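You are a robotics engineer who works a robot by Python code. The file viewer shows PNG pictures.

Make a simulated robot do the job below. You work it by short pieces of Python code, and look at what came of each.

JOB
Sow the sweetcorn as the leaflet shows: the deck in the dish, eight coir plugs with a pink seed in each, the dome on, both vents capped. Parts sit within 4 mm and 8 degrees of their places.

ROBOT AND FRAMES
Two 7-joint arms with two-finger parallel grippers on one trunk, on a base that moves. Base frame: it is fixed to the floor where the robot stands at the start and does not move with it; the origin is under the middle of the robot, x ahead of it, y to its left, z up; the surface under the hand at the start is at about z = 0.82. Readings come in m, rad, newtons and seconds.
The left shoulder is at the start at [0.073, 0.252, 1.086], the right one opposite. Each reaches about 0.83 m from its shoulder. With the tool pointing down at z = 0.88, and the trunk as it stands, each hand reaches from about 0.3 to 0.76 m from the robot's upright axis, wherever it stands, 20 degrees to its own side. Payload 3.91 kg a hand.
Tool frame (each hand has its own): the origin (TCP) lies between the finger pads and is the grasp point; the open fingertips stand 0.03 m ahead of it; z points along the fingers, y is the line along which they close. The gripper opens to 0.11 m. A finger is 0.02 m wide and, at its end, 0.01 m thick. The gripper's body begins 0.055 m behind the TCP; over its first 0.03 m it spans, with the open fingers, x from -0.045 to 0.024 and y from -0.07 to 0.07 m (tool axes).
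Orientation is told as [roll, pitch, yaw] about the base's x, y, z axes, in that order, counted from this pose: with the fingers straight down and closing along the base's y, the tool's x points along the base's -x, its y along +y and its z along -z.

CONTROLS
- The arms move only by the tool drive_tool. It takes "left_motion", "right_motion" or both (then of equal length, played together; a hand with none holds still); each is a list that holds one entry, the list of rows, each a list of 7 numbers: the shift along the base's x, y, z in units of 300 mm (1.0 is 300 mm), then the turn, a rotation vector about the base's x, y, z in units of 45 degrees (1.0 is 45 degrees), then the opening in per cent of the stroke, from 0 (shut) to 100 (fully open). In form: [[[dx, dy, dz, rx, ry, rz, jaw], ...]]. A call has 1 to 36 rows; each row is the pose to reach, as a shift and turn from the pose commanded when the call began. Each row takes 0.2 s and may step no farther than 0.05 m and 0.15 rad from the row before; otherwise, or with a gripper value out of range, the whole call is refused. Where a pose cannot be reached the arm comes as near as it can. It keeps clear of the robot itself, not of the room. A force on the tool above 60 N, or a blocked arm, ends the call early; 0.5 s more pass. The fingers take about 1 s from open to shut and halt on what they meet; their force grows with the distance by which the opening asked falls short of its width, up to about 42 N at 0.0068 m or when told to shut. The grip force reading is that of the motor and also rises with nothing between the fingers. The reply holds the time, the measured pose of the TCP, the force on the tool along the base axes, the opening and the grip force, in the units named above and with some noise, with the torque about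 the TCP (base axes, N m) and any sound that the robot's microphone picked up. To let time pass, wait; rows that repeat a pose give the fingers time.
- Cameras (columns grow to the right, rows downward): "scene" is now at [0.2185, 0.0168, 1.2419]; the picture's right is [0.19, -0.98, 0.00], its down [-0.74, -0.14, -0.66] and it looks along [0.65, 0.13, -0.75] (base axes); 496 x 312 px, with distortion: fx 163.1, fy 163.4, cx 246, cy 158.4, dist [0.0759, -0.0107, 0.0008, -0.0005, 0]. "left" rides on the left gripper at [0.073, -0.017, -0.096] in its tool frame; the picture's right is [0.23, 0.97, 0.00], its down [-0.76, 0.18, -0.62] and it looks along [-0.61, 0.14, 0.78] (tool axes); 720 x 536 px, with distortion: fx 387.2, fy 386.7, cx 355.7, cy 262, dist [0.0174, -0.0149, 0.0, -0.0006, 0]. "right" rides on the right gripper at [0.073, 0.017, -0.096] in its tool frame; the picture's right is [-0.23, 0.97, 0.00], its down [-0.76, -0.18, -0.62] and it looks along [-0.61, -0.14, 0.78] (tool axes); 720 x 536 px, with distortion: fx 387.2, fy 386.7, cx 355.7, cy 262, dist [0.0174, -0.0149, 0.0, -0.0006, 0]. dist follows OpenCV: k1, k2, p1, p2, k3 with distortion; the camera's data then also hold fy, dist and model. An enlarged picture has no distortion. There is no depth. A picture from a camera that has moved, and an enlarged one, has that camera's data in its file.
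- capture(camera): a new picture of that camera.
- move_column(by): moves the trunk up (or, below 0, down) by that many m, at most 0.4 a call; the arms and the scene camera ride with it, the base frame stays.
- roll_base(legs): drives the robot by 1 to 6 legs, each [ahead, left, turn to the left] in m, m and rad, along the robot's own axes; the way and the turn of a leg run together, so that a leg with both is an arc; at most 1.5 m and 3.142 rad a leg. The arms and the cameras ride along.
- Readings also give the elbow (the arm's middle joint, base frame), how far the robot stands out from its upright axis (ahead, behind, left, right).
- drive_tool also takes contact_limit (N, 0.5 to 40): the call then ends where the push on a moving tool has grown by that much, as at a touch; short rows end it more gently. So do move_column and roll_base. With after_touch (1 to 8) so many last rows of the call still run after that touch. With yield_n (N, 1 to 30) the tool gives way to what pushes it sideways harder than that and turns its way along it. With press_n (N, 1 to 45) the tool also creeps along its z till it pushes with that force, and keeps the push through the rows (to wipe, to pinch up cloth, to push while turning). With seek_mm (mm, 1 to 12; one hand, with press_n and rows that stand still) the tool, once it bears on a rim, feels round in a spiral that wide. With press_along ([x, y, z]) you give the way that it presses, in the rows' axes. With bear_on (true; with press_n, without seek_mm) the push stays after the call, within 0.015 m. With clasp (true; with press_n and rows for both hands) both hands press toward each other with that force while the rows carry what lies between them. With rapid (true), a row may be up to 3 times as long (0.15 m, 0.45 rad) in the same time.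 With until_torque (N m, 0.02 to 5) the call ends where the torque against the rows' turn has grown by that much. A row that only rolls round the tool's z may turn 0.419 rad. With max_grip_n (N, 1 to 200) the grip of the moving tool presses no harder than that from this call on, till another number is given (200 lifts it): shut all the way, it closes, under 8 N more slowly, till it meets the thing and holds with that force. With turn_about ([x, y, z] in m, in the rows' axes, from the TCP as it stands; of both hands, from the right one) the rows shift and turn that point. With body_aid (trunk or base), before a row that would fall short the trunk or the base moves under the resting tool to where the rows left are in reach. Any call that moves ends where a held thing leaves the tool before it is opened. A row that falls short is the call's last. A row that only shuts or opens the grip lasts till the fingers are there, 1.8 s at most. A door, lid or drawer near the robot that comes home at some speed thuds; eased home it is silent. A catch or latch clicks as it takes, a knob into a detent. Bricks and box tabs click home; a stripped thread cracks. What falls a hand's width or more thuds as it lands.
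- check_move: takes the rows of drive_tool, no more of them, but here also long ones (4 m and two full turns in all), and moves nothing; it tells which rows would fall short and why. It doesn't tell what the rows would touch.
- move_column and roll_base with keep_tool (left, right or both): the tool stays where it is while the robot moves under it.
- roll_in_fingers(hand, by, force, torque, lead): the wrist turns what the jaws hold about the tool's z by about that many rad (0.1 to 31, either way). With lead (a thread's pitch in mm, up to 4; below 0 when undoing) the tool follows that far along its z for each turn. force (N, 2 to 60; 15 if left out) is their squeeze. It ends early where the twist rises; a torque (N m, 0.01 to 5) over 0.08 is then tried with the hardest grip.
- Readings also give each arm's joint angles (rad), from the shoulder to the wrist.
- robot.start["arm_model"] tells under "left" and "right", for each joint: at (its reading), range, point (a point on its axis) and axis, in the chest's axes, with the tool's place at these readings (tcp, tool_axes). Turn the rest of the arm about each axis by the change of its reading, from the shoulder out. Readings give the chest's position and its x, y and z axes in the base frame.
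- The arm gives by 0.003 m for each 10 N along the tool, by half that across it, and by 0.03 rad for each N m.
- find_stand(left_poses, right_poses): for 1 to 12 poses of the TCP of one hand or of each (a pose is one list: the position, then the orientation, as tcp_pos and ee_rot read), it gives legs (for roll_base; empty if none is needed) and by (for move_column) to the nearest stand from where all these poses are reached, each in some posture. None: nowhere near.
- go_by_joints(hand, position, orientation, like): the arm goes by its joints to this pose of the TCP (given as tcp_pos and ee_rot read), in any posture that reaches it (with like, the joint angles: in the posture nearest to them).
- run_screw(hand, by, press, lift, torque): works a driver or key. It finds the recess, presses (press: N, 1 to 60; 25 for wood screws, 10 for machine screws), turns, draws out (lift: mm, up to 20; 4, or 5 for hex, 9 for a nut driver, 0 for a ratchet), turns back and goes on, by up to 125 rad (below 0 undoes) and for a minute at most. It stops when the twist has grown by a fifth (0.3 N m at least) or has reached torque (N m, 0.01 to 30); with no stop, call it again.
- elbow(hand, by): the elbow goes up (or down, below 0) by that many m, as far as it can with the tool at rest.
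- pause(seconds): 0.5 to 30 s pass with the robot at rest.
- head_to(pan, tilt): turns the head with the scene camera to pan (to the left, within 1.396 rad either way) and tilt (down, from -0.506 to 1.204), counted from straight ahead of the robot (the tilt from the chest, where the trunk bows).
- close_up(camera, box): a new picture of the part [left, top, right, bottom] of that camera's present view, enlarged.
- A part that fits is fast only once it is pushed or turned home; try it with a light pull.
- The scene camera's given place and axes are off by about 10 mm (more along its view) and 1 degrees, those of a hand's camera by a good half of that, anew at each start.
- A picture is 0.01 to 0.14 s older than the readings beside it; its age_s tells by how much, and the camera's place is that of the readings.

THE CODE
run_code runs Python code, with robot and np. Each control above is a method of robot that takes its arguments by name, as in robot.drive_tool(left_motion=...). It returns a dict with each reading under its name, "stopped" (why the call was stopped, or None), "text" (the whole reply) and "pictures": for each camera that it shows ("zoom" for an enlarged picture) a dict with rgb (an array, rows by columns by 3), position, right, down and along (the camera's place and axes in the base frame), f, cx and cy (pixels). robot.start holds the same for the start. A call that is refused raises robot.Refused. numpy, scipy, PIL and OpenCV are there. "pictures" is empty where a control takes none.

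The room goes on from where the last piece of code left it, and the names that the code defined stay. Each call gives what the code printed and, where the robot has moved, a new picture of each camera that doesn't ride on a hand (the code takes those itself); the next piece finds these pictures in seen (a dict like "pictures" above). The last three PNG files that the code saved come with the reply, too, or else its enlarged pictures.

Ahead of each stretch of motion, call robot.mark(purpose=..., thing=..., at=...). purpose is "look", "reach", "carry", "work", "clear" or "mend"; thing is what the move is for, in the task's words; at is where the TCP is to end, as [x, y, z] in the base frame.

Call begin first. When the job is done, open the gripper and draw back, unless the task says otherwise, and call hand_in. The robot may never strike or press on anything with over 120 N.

Request:
begin()

```text
The code runs in /workdir/runs/start0.
clock: 0.0
left_tcp_pos: [0.4181, 0.3279, 1.0926]
left_ee_rot: [-0.002, 0.0, 0.002]
left_ft_force: [0.7, -0.6, 0.0]
left_moment: [0.0, -0.01, 0.01]
left_width: 0.1099
left_grip_force: 0.0
left_joint angles: [0.126, 2.164, 0.75, 1.972, 2.166, -1.58, 0.742]
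left_elbow: [0.173, 0.5173, 1.2631]
right_tcp_pos: [0.4269, -0.0677, 1.1509]
right_ee_rot: [0.001, 0.002, -0.001]
right_ft_force: [0.2, -1.1, -0.7]
right_moment: [0.01, -0.01, 0.03]
right_width: 0.11
right_grip_force: 0.1
right_joint angles: [2.428, 0.342, -1.178, 1.679, -1.18, 2.011, -1.655]
right_elbow: [0.3757, -0.339, 1.203]
trunk travel left (down, up): [-0.35, 0.164]
robot x, y, heading: [0.0003, 0.002, -0.005]
stands out: [0.477, 0.306, 0.597, 0.409]
chest position: [0.0558, 0.0003, 1.0967]
chest axes: [[0.8595, 0.0, -0.5112], [0.0, 1.0, 0.0], [0.5112, 0.0, 0.8595]]
head pan, tilt: [0.192, 0.848]
at 0 s; pictures: scene
```

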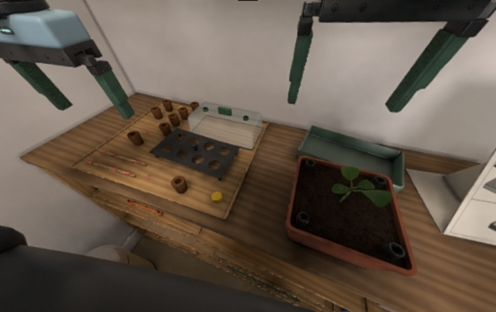

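```python
from PIL import Image
import cv2
print(robot.start.keys())
def save(p,name,scale=1):
    im=Image.fromarray(np.asarray(p['rgb']).astype('uint8'))
    if scale!=1: im=im.resize((int(im.width*scale),int(im.height*scale)),Image.LANCZOS)
    im.save(name)
r=robot.capture(camera='left'); pl=r['pictures']['left']; save(pl,'l.png')
r=robot.capture(camera='right'); pr=r['pictures']['right']; save(pr,'r.png')
r=robot.close_up(camera='scene',box=[60,80,280,230]); z=r['pictures']['zoom']; save(z,'z.png')
print({k:v for k,v in z.items() if k!='rgb'}, z['rgb'].shape)
print({k:v for k,v in pl.items() if k!='rgb'})
print(r['text'])
```

```text
dict_keys(['stopped', 'text', 'clock', 'left_tcp_pos', 'left_ee_rot', 'left_ft_force', 'left_moment', 'left_width', 'left_grip_force', 'left_joint angles', 'left_elbow', 'right_tcp_pos', 'right_ee_rot', 'right_ft_force', 'right_moment', 'right_width', 'right_grip_force', 'right_joint angles', 'right_elbow', 'trunk travel left (down, up)', 'robot x, y, heading', 'stands out', 'chest position', 'chest axes', 'head pan, tilt', 'pictures', 'arm_model'])
{'position': array([0.2185, 0.0168, 1.2419]), 'right': array([ 0.1903, -0.9817,  0.    ]), 'down': array([-0.7364, -0.1427, -0.6613]), 'along': array([ 0.6492,  0.1258, -0.7501]), 'f': 345.5, 'cx': 395.5, 'cy': 162.8, 'age_s': 0.047} (312, 496, 3)
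{'position': array([0.3468, 0.3095, 1.189 ]), 'right': array([-0.2285,  0.9735,  0.0014]), 'down': array([0.7621, 0.178 , 0.6224]), 'along': array([ 0.6057,  0.1433, -0.7827]), 'f': 387.2, 'cx': 355.7, 'cy': 262.0, 'fy': 386.7, 'dist': array([ 0.0174, -0.0149,  0.    , -0.0006,  0.    ]), 'model': 'radial', 'age_s': 0.039}
2.12 times; it has an f, cx and cy of its own
at 0 s; pictures: l.png, r.png, z.png
```

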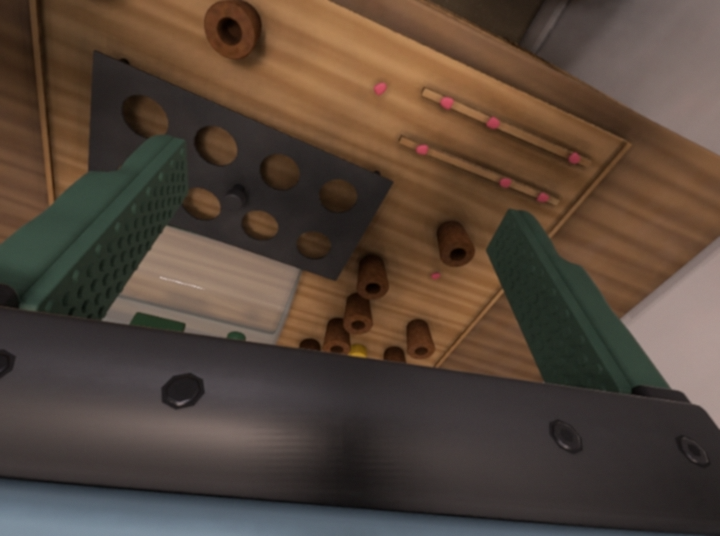

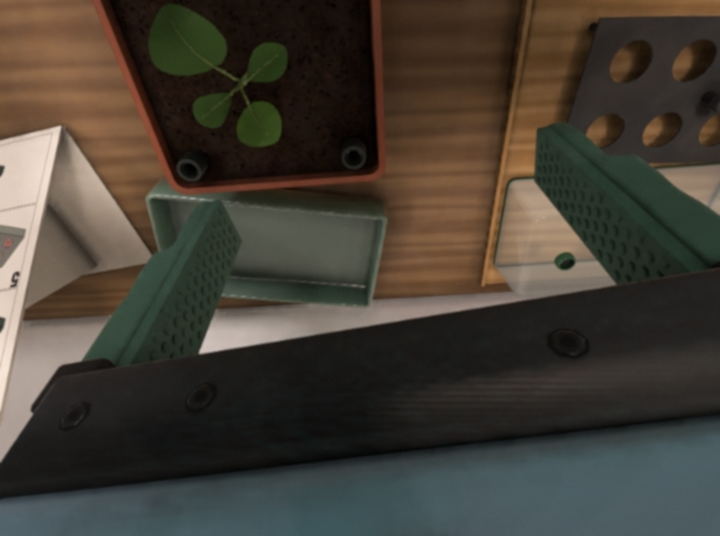

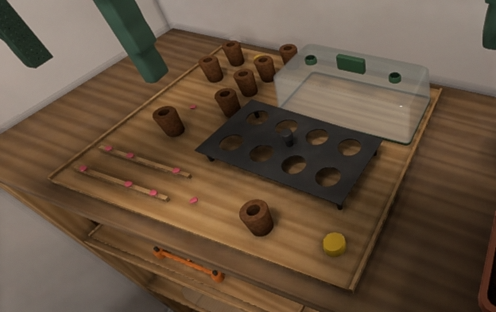

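```python
def zoom(cam,box,name,scale=1):
    r=robot.close_up(camera=cam,box=box); z=r['pictures']['zoom']; save(z,name,scale); return z
S0=robot.start['pictures']['scene']
print({k:v for k,v in S0.items() if k!='rgb'})
zA=zoom('scene',[115,85,215,148],'a.png',2)
zB=zoom('scene',[175,90,275,153],'b.png',2)
zC=zoom('scene',[285,115,415,197],'c.png',2)
print(robot.start['arm_model'])
```

```text
{'position': array([0.2185, 0.0168, 1.2419]), 'right': array([ 0.1903, -0.9817,  0.    ]), 'down': array([-0.7364, -0.1427, -0.6613]), 'along': array([ 0.6492,  0.1258, -0.7501]), 'f': 163.1, 'cx': 246.0, 'cy': 158.4, 'fy': 163.4, 'dist': array([ 0.0759, -0.0107,  0.0008, -0.0005,  0.    ]), 'model': 'radial', 'age_s': 0.047}
{'left': {'at': [0.12619, 2.16403, 0.75032, 1.97222, 2.16543, -1.579, 0.74124], 'range': [[-1.15192, 2.96706], [-0.40143, 2.56563], [-2.56563, 2.56563], [0.03491, 2.51327], [-2.86234, 2.86234], [-2.00713, 2.00713], [-3.00197, 3.00197]], 'point': [[0.02, 0.182, 0.0], [0.02, 0.252, 0.0], [0.013, 0.3348, 0.0554], [0.0162, 0.5165, 0.2042], [0.0839, 0.4686, 0.2649], [0.2155, 0.3276, 0.3452], [0.2436, 0.3276, 0.2979]], 'axis': [[0.0, -1.0, 0.0], [0.9921, 0.0, 0.1258], [0.0703, -0.8291, -0.5546], [0.7528, 0.4089, -0.5159], [-0.63, 0.6748, -0.3843], [-0.5799, -0.738, -0.3452], [-0.5114, 0.0, 0.8593]], 'slides': [False, False, False, False, False, False, False], 'tcp': [0.3127, 0.3276, 0.1819], 'tool_axes': [[-0.8593, -0.0004, -0.5114], [-0.0004, 1.0, -0.0002], [0.5114, 0.0, -0.8593]]}, 'right': {'at': [2.42793, 0.34226, -1.17845, 1.67883, -1.18019, 2.00992, -1.6537], 'range': [[-1.15192, 2.96706], [-0.40143, 2.56563], [-2.56563, 2.56563], [0.03491, 2.51327], [-2.86234, 2.86234], [-2.00713, 2.00713], [-3.00197, 3.00197]], 'point': [[0.02, -0.182, 0.0], [0.02, -0.252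, 0.0], [0.0816, -0.2855, 0.0711], [0.2227, -0.3376, 0.2515], [0.2258, -0.2562, 0.3142], [0.1941, -0.0679, 0.3988], [0.2222, -0.0678, 0.3515]], 'axis': [[0.0, -1.0, 0.0], [0.7559, 0.0, -0.6547], [0.6167, -0.3357, 0.7121], [-0.7825, -0.3602, 0.5079], [-0.152, 0.9015, 0.4052], [-0.8563, 0.0847, -0.5095], [0.5114, 0.0009, -0.8593]], 'slides': [False, False, False, False, False, False, False], 'tcp': [0.2912, -0.0677, 0.2355], 'tool_axes': [[-0.8593, 0.0018, -0.5114], [0.0011, 1.0, 0.0017], [0.5114, 0.0009, -0.8593]]}}
at 0 s; pictures: a.png, b.png, c.png
```

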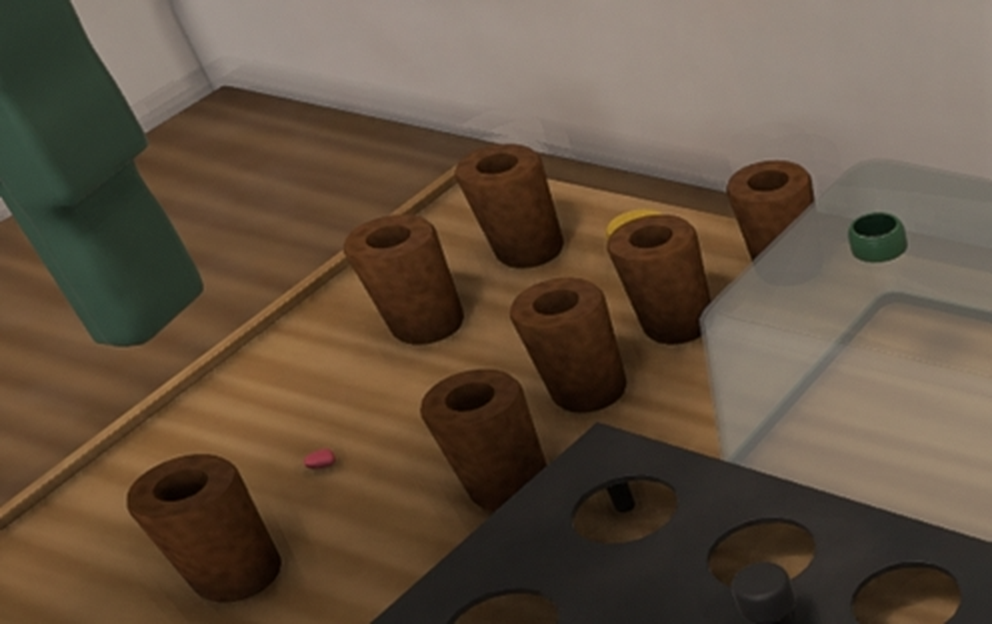

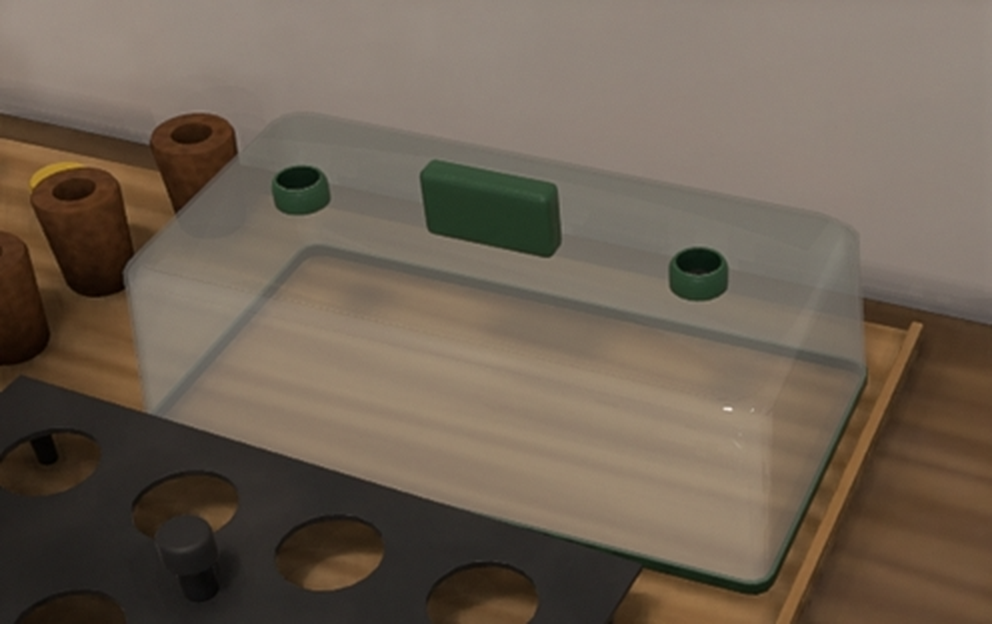

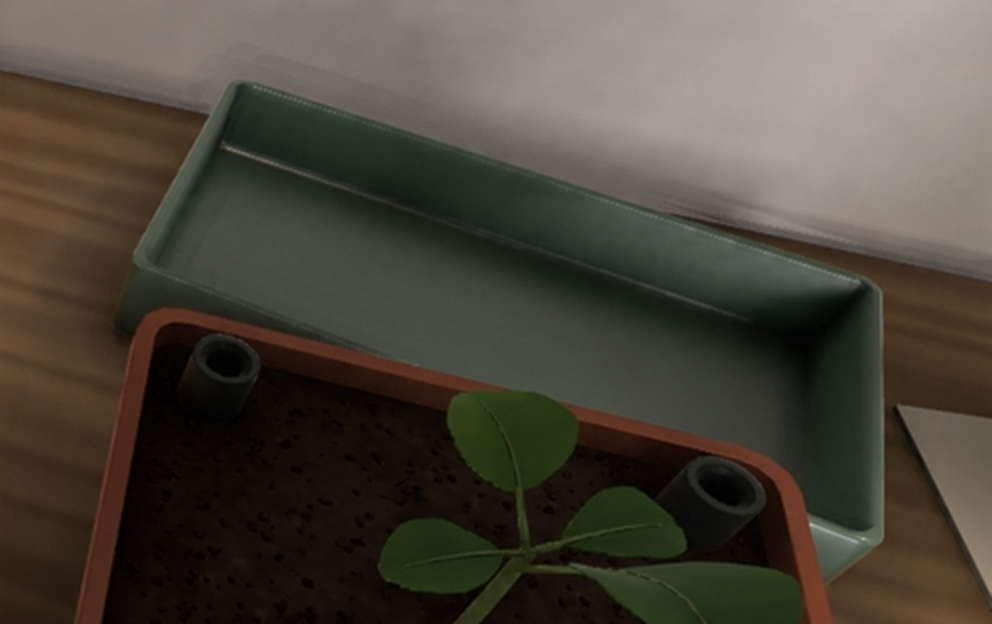

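```python
zD=zoom('scene',[75,135,165,192],'d.png',2)
zE=zoom('scene',[145,120,245,183],'e.png',2)
zF=zoom('scene',[160,165,240,215],'f.png',2)
```

```text
at 0 s; pictures: d.png, e.png, f.png
```

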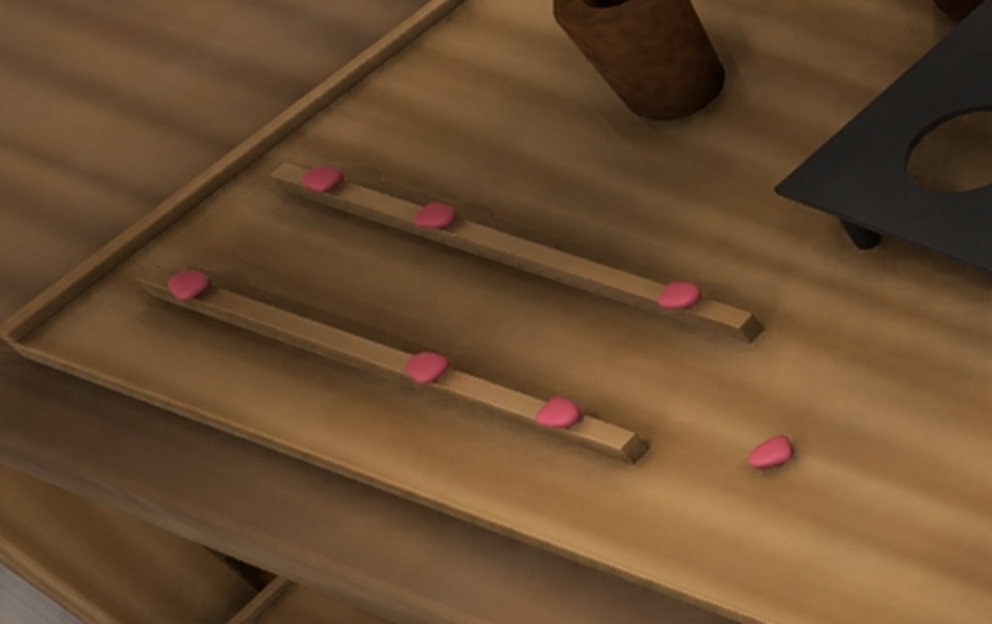

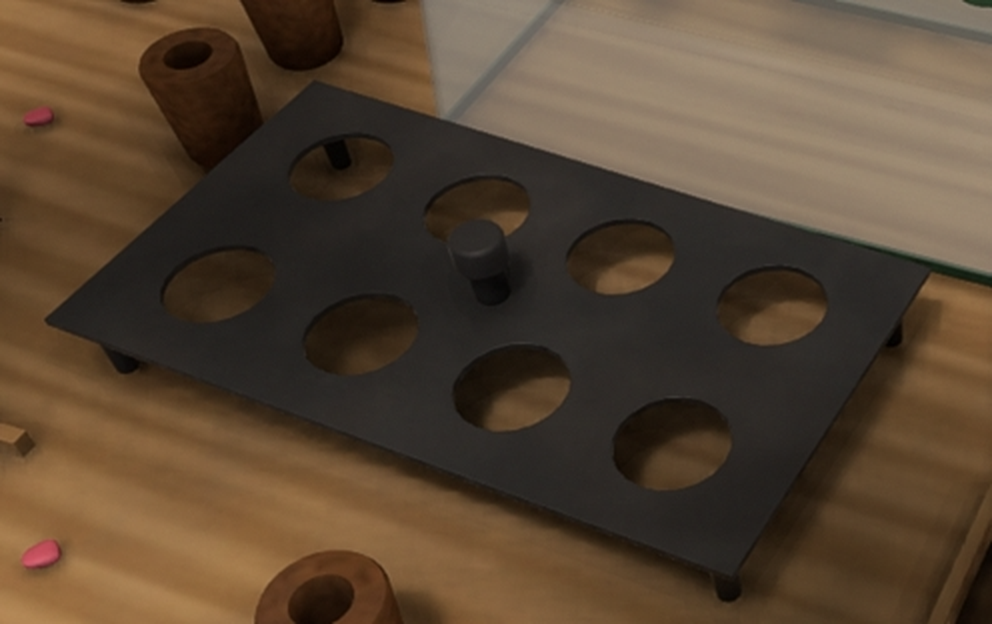

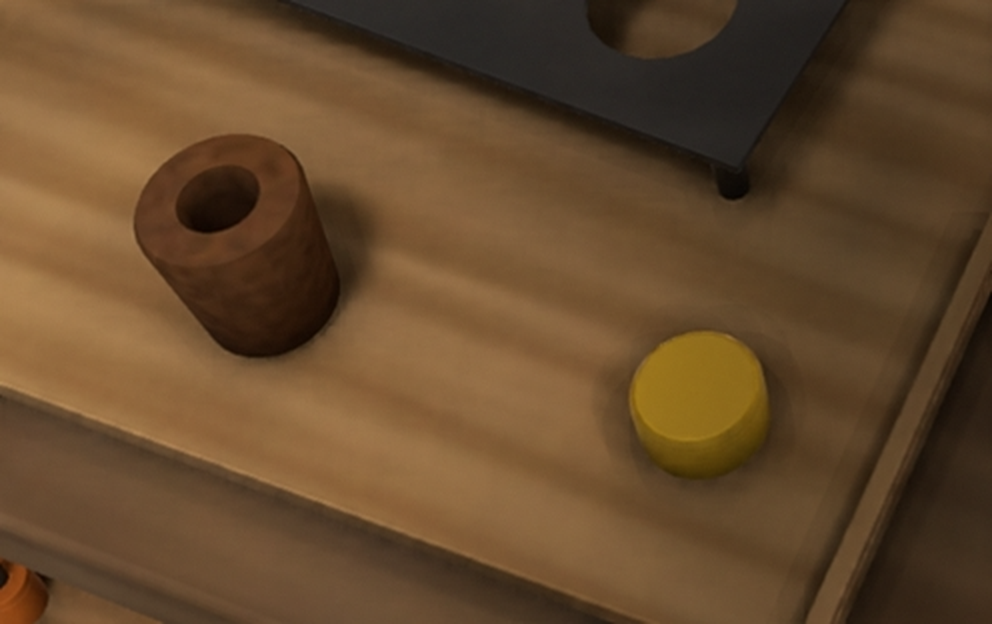

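```python
robot.mark(purpose='look',thing='leaflet',at=[0.4269,-0.0677,1.1509])
r=robot.head_to(pan=-0.75,tilt=0.6)
print(r['text'])
```

```text
clock: 1.6
left_tcp_pos: [0.4181, 0.3279, 1.0926]
left_ee_rot: [-0.002, 0.0, 0.002]
left_ft_force: [-1.1, 0.7, 1.0]
left_moment: [0.0, 0.02, -0.02]
left_width: 0.1099
left_grip_force: 0.1
left_joint angles: [0.126, 2.164, 0.75, 1.972, 2.166, -1.58, 0.742]
left_elbow: [0.173, 0.5173, 1.2631]
right_tcp_pos: [0.4269, -0.0677, 1.1509]
right_ee_rot: [0.003, 0.002, -0.001]
right_ft_force: [-0.2, -0.1, 1.2]
right_moment: [-0.01, -0.02, -0.04]
right_width: 0.11
right_grip_force: 0.1
right_joint angles: [2.428, 0.342, -1.178, 1.679, -1.18, 2.011, -1.655]
right_elbow: [0.3757, -0.339, 1.203]
trunk travel left (down, up): [-0.35, 0.164]
robot x, y, heading: [0.0003, 0.002, -0.005]
stands out: [0.477, 0.306, 0.597, 0.409]
chest position: [0.0558, 0.0003, 1.0967]
chest axes: [[0.8595, 0.0, -0.5112], [0.0, 1.0, 0.0], [0.5112, 0.0, 0.8595]]
head pan, tilt: [-0.75, 0.602]
at 2 s; pictures: scene
```

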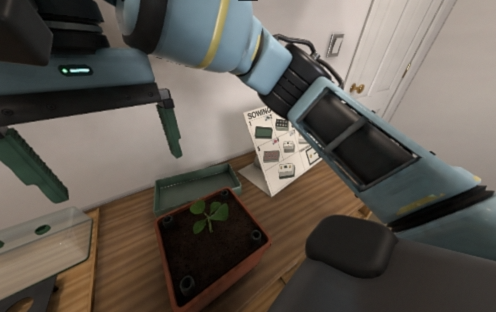

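```python
S1=seen['scene']
zG=zoom('scene',[215,100,365,195],'g.png',2)
zH=zoom('scene',[145,150,255,220],'h.png',2)
```

```text
at 2 s; pictures: g.png, h.png
```

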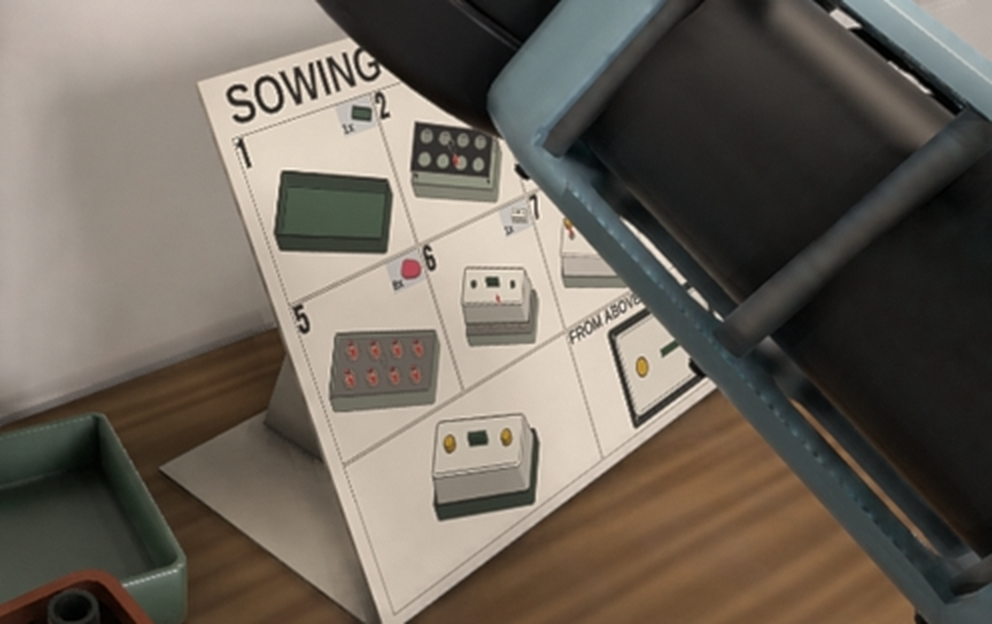

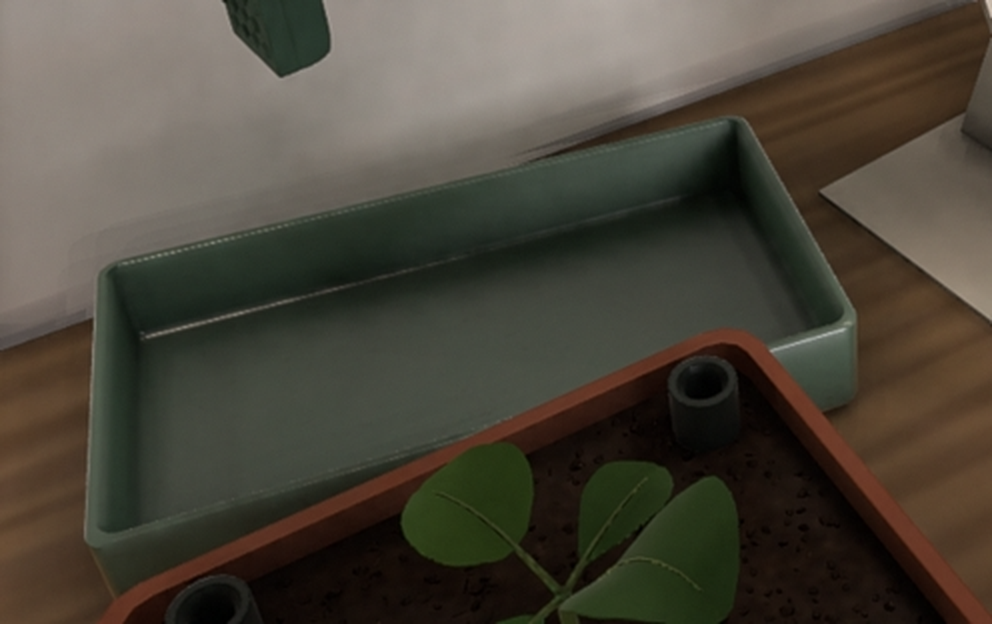

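```python
zG2=zoom('scene',[240,105,320,155],'g.png',2)
zG3=zoom('scene',[250,145,330,195],'h.png',2)
def ray(p,u,v,s=1):
    # u,v in picture saved at scale s
    u=(u+0.5)/s-0.5; v=(v+0.5)/s-0.5
    fx=p['f']; fy=p.get('fy',fx)
    if 'dist' in p and p['dist'] is not None:
        K=np.array([[fx,0,p['cx']],[0,fy,p['cy']],[0,0,1]])
        x,y=cv2.undistortPointsIter(np.array([[[u,v]]],float),K,np.array(p['dist'],float),None,None,(3,100,1e-10))[0,0]
    else: x,y=(u-p['cx'])/fx,(v-p['cy'])/fy
    d=np.array(p['right'])*x+np.array(p['down'])*y+np.array(p['along'])
    return np.array(p['position'],float),d/np.linalg.norm(d)
def onz(p,u,v,z,s=1):
    o,d=ray(p,u,v,s); return o+d*(z-o[2])/d[2]
def proj(p,X,s=1):
    X=np.atleast_2d(X)-np.array(p['position'])
    c=np.stack([X@p['right'],X@p['down'],X@p['along']],1)
    fx=p['f']; fy=p.get('fy',fx)
    K=np.array([[fx,0,p['cx']],[0,fy,p['cy']],[0,0,1]])
    D=np.array(p['dist'],float) if 'dist' in p else np.zeros(5)
    uv=cv2.projectPoints(c,np.zeros(3),np.zeros(3),K,D)[0][:,0]
    return (uv+0.5)*s-0.5
def tri(rays):
    A=np.zeros((3,3));b=np.zeros(3)
    for o,d in rays:
        M=np.eye(3)-np.outer(d,d);A+=M;b+=M@o
    X=np.linalg.solve(A,b)
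    return X,[float(np.linalg.norm(np.cross(X-o,d))) for o,d in rays]
np.set_printoptions(precision=4,suppress=True)
print('seeds')
for (a,b) in [((322,179),(543,198)),((435,215),(505,183)),((679,295),(422,149)),((188,284),(574,158)),((426,367),(493,123)),((558,412),(447,103)),((771,452),(381,88))]:
    print(tri([ray(zD,*a,2),ray(pl,*b)]))
print(tri([ray(zA,319,459,2),ray(pl,435,276)]))
print('deck corners')
print(tri([ray(zE,47,321,2),ray(pl,392,182)]))
print(tri([ray(zE,316,81,2),ray(pl,336,279)]))
print(tri([ray(zE,738,572,2),ray(pl,94,50),ray(pr,599,17)]))
print('knob',tri([ray(zE,476,239,2),ray(pl,233,200)]))
print('plug',tri([ray(zF,218,199,2),ray(pl,229,31)]))
print('plug',tri([ray(zA,181,485,2),ray(pl,457,254)]))
print('dish', tri([ray(zC,238,82,2),ray(pr,370,304)]),tri([ray(zC,135,262,2),ray(pr,386,218)]),tri([ray(zC,882,540,2),ray(pr,147,196)]))
```

```text
seeds
(array([0.493 , 0.5283, 0.8538]), [0.00652731450606853, 0.006527314506068592])
(array([0.4863, 0.4848, 0.8542]), [0.006320194726709333, 0.0063201947267091975])
(array([0.4725, 0.397 , 0.8539]), [0.006215393975656332, 0.006215393975656464])
(array([0.4476, 0.53  , 0.8589]), [0.006570119780460357, 0.006570119780460373])
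(array([0.4358, 0.4472, 0.8564]), [0.006269618293157455, 0.0062696182931575774])
(array([0.4295, 0.4032, 0.8557]), [0.006229281084802451, 0.006229281084802482])
(array([0.433 , 0.3479, 0.8469]), [0.0064204311556535915, 0.006420431155653712])
(array([0.6233, 0.4699, 0.8388]), [0.005217342266685393, 0.00521734226668536])
deck corners
(array([0.5024, 0.3773, 0.8691]), [0.0056218585707022385, 0.005621858570702352])
(array([0.6347, 0.3522, 0.8637]), [0.006023877200615773, 0.006023877200616088])
(array([0.4453, 0.1345, 0.8739]), [0.00862682098108452, 0.004188925421925583, 0.0060212325371261765])
knob (array([0.5396, 0.2425, 0.8932]), [0.005756418033052724, 0.005756418033052655])
plug (array([0.4115, 0.2339, 0.887 ]), [0.005536363694554642, 0.00553636369455453])
plug (array([0.5593, 0.4617, 0.8802]), [0.005921427648896862, 0.00592142764889703])
dish (array([ 0.6677, -0.1065,  0.9228]), [1.6837757369864637e-05, 1.6837757369841845e-05]) (array([ 0.5636, -0.0666,  0.9127]), [0.0010711091134552023, 0.0010711091134551513]) (array([ 0.4854, -0.286 ,  0.9137]), [0.0006426462089673268, 0.0006426462089675537])
at 2 s; pictures: g.png, h.png
```

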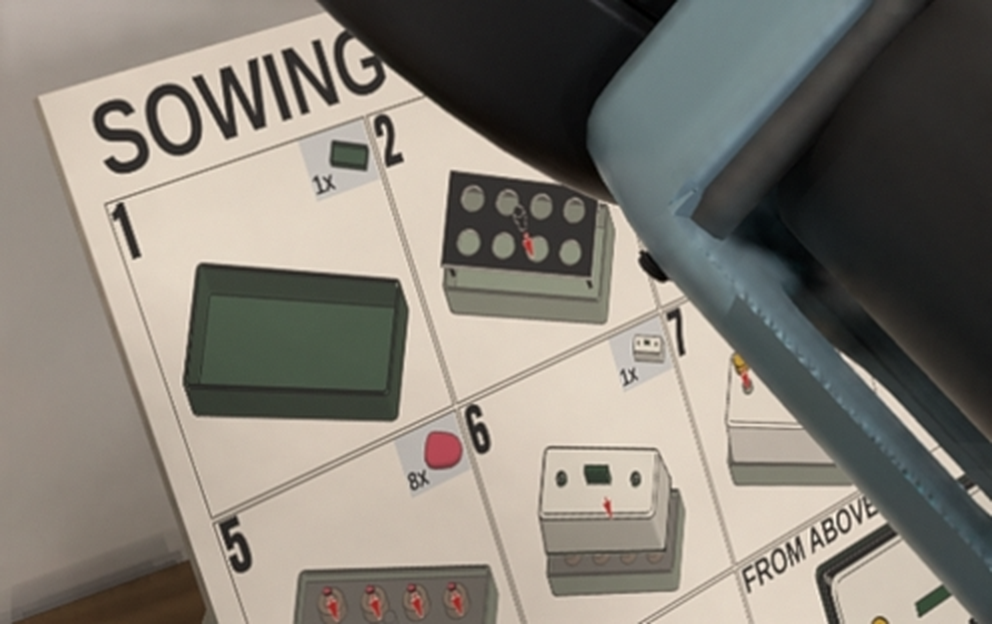

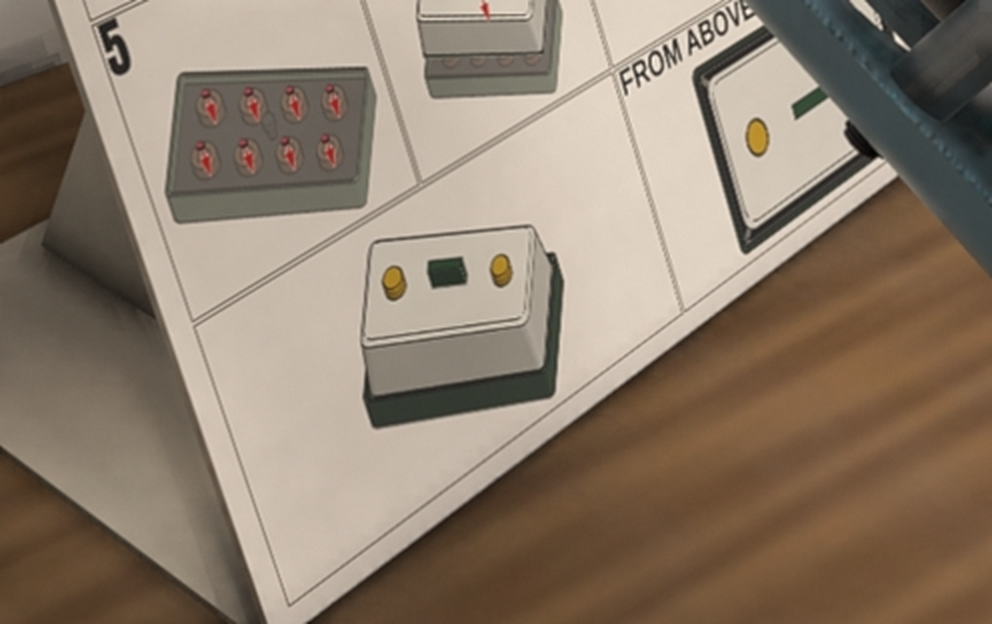

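```python
from scipy.spatial.transform import Rotation as Rot
R0=np.diag([-1.,1,-1])
def Rtool(rpy): return Rot.from_euler('xyz',rpy).as_matrix()@R0
st=robot.start
def tips(pos,rpy,w):
    R=Rtool(rpy)
    return np.array([np.array(pos)+R@np.array([sx*0.01,sy*(w/2+t),0.03]) for sy in(-1,1) for sx in(-1,1) for t in (0,0.01)])
def draw(p,name,pts,s=2,col=(255,255,0),rad=3):
    im=cv2.resize(np.asarray(p['rgb']).astype('uint8'),None,fx=s,fy=s,interpolation=cv2.INTER_CUBIC)
    for u,v in proj(p,pts,s):
        if abs(u)<1e4 and abs(v)<1e4: cv2.circle(im,(int(round(u)),int(round(v))),rad,col,1)
    Image.fromarray(im).save(name)
T=tips(st['left_tcp_pos'],st['left_ee_rot'],0.11)
print(proj(pl,T))
zl1=robot.close_up(camera='left',box=[60,110,260,259])['pictures']['zoom']
zl2=robot.close_up(camera='left',box=[450,180,650,329])['pictures']['zoom']
def bright(p,g=0.6):
    q=dict(p); q['rgb']=(255*(np.asarray(p['rgb'])/255.)**g).astype('uint8'); return q
draw(bright(zl1),'a.png',T,1); draw(bright(zl2),'b.png',T,1)
print(zl1['rgb'].shape)
```

```text
[[207.6934 199.3534]
 [179.2936 193.8568]
 [207.3206 148.2476]
 [176.2476 141.6285]
 [484.3866 252.7122]
 [506.876  257.03  ]
 [507.1054 211.6278]
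 [531.2396 216.6813]]
(540, 720, 3)
at 2 s; pictures: a.png, b.png
```

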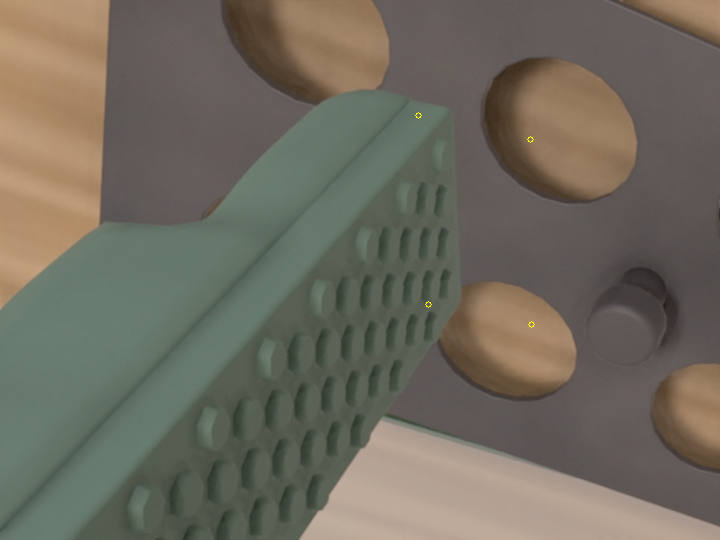

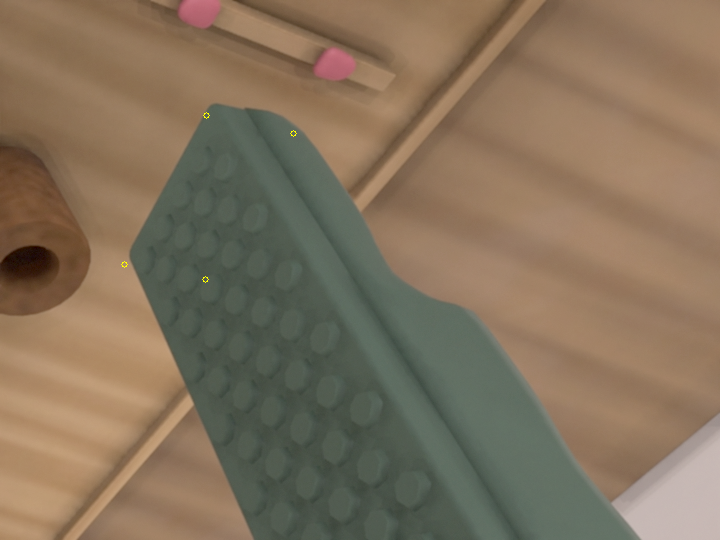

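```python
for z in (0.825,0.84):
    print('z',z)
    print('board corners',onz(zD,8,338,z,2),onz(zB,918,327,z,2),onz(zA,465,167,z,2),onz(S0,226,219,z), 'L',onz(pl,631,144,z))
    print('plug tops',[onz(zA,*uv,z+0.04,2) for uv in [(181,485),(470,396),(555,302),(388,237),(498,162),(651,237),(768,180)]],onz(zF,218,199,z+0.04,2))
    print('dish',[onz(zC,*uv,z+0.04,2) for uv in [(238,82),(135,262),(882,540),(880,283)]])
    print('dish R',[onz(pr,*uv,z+0.04) for uv in [(370,304),(386,218),(147,196)]])
    print('table front',onz(S0,20,157,z),onz(S0,420,305,z),'wall',onz(zA,222,87,z,2),onz(zC,992,280,z,2))
P=[[0.72,0.40,0.88],[0.72,0.52,0.88],[0.43,0.53,0.86],[0.41,0.23,0.88],[0.42,0.13,0.86],[0.60,-0.30,0.88],[0.67,-0.14,0.88],[0.65,-0.3,0.88],[0.6,-0.2,1.03],[0.68,0.2,1.0]]
for h in ('left','right'):
    r=robot.find_stand(**{h+'_poses':[p+[0,0,0] for p in P]}); print(h,r['text'])
```

```text
z 0.825
board corners [0.446  0.6075 0.825 ] [0.7882 0.0352 0.825 ] [0.8578 0.5431 0.825 ] [0.3682 0.0976 0.825 ] L [0.4264 0.6015 0.825 ]
plug tops [array([0.5812, 0.4813, 0.865 ]), array([0.6473, 0.4073, 0.865 ]), array([0.7094, 0.4051, 0.865 ]), array([0.7394, 0.4956, 0.865 ]), array([0.8031, 0.4805, 0.865 ]), array([0.7602, 0.3881, 0.865 ]), array([0.8117, 0.3579, 0.865 ])] [0.4295 0.2461 0.865 ]
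dish [array([ 0.7491, -0.1289,  0.865 ]), array([ 0.6144, -0.0777,  0.865 ]), array([ 0.525 , -0.3318,  0.865 ]), array([ 0.6607, -0.3811,  0.865 ])]
dish R [array([ 0.7243, -0.1167,  0.865 ]), array([ 0.5931, -0.0701,  0.865 ]), array([ 0.505, -0.32 ,  0.865])]
table front [0.4511 0.7834 0.825 ] [ 0.2935 -0.2893  0.825 ] wall [0.9064 0.7069 0.825 ] [ 0.7196 -0.4746  0.825 ]
z 0.84
board corners [0.4378 0.5862 0.84  ] [0.7677 0.0345 0.84  ] [0.8348 0.5242 0.84  ] [0.3628 0.0947 0.84  ] L [0.4231 0.5895 0.84  ]
plug tops [array([0.5668, 0.4628, 0.88  ]), array([0.6303, 0.3918, 0.88  ]), array([0.6899, 0.3896, 0.88  ]), array([0.7187, 0.4765, 0.88  ]), array([0.7799, 0.4621, 0.88  ]), array([0.7387, 0.3733, 0.88  ]), array([0.7881, 0.3443, 0.88  ])] [0.4211 0.237  0.88  ]
dish [array([ 0.728 , -0.1231,  0.88  ]), array([ 0.5986, -0.0739,  0.88  ]), array([ 0.5128, -0.318 ,  0.88  ]), array([ 0.6431, -0.3652,  0.88  ])]
dish R [array([ 0.7096, -0.114 ,  0.88  ]), array([ 0.5837, -0.0693,  0.88  ]), array([ 0.499 , -0.3093,  0.88  ])]
table front [0.4427 0.7558 0.84  ] [ 0.2908 -0.2783  0.84  ] wall [0.8816 0.6821 0.84  ] [ 0.7015 -0.457   0.84  ]
left legs: None
by: None
right legs: None
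by: None
at 2 s; pictures: scene
```

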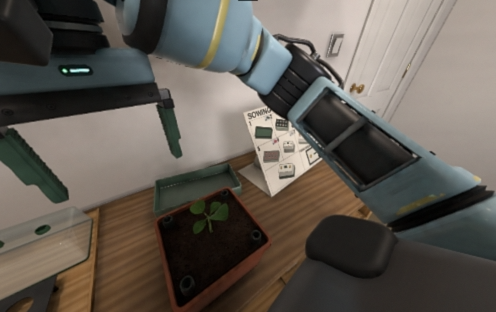

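```python
Pb=[[0.78,0.35,0.88],[0.77,0.46,0.88],[0.43,0.53,0.86],[0.41,0.23,0.88],[0.40,0.13,0.86],[0.68,0.2,1.0]]
Pd=[[0.55,-0.28,0.88],[0.66,-0.14,0.88],[0.62,-0.31,0.88],[0.6,-0.2,1.03]]
def q(h,poses):
    r=robot.find_stand(**{h+'_poses':poses}); return r['text'].replace('\n',' ')
for h in ('left','right'):
    print(h,'board',q(h,[p+[0,0,0] for p in Pb]))
    print(h,'dish',q(h,[p+[0,0,0] for p in Pd]))
    for ya,yb in [(0.6,-0.6),(0,-1.2),(1.2,0)]:
        for pit in (0,-0.3):
            print(h,ya,yb,pit,q(h,[p+[0,pit,ya] for p in Pb]+[p+[0,pit,yb] for p in Pd]))
for x in (0.75,0.8,0.85,0.9,0.95):
    print(x,q('left',[[x,0.25,0.88,0,0,0]]))
```

```text
left board legs: [[0.0, 0.225, 0.0], [0.0, 0.0, -0.524]] by: 0.0
left dish legs: [[0.0, 0.0, -1.047]] by: 0.0
left 0.6 -0.6 0 legs: None by: None
left 0.6 -0.6 -0.3 legs: None by: None
left 0 -1.2 0 legs: None by: None
left 0 -1.2 -0.3 legs: None by: None
left 1.2 0 0 legs: None by: None
left 1.2 0 -0.3 legs: None by: None
right board legs: [[0.0, 0.225, 0.0], [0.0, 0.0, 1.571]] by: -0.2
right dish legs: [[0.0, 0.0, 0.262]] by: 0.0
right 0.6 -0.6 0 legs: None by: None
right 0.6 -0.6 -0.3 legs: None by: None
right 0 -1.2 0 legs: None by: None
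right 0 -1.2 -0.3 legs: None by: None
right 1.2 0 0 legs: None by: None
right 1.2 0 -0.3 legs: None by: None
0.75 legs: [[0.0, 0.075, 0.0], [0.0, 0.0, -1.047]] by: 0.0
0.8 legs: [[0.0, 0.15, 0.0], [0.0, 0.0, -1.047]] by: 0.0
0.85 legs: [[0.0, 0.15, 0.0], [0.0, 0.0, -1.047]] by: 0.0
0.9 legs: None by: None
0.95 legs: None by: None
at 2 s; pictures: scene
```

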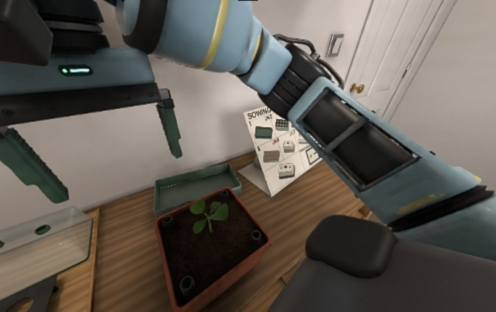

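```python
def zoomb(cam,box,name=None,g=0.7,s=1):
    z=robot.close_up(camera=cam,box=box)['pictures']['zoom']
    if name: save(bright(z,g),name,s)
    return z
L1=zoomb('left',[280,210,480,360],'a.png')
L2=zoomb('left',[360,40,640,249],'b.png')
L3=zoomb('left',[80,0,400,238],'c.png')
```

```text
at 2 s; pictures: a.png, b.png, c.png
```

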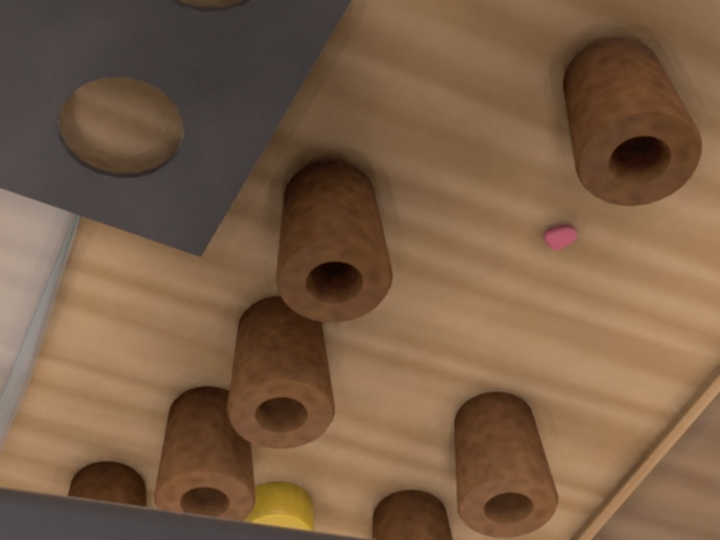

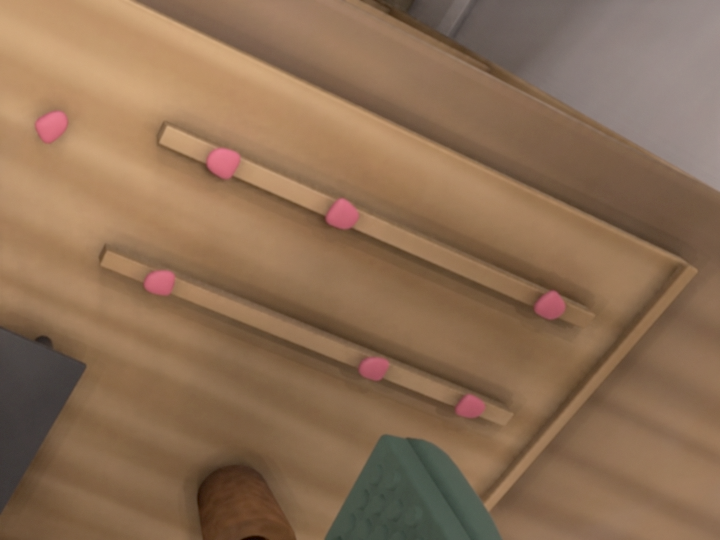

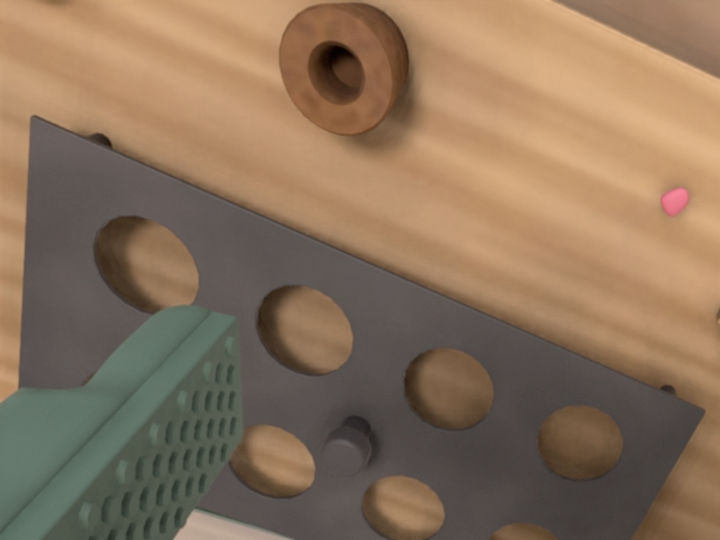

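```python
Rr1=zoomb('right',[130,120,410,328],'a.png')
Rr2=zoomb('right',[460,0,720,194],'b.png')
Rr3=zoomb('right',[460,150,700,329],'c.png')
```

```text
at 2 s; pictures: a.png, b.png, c.png
```

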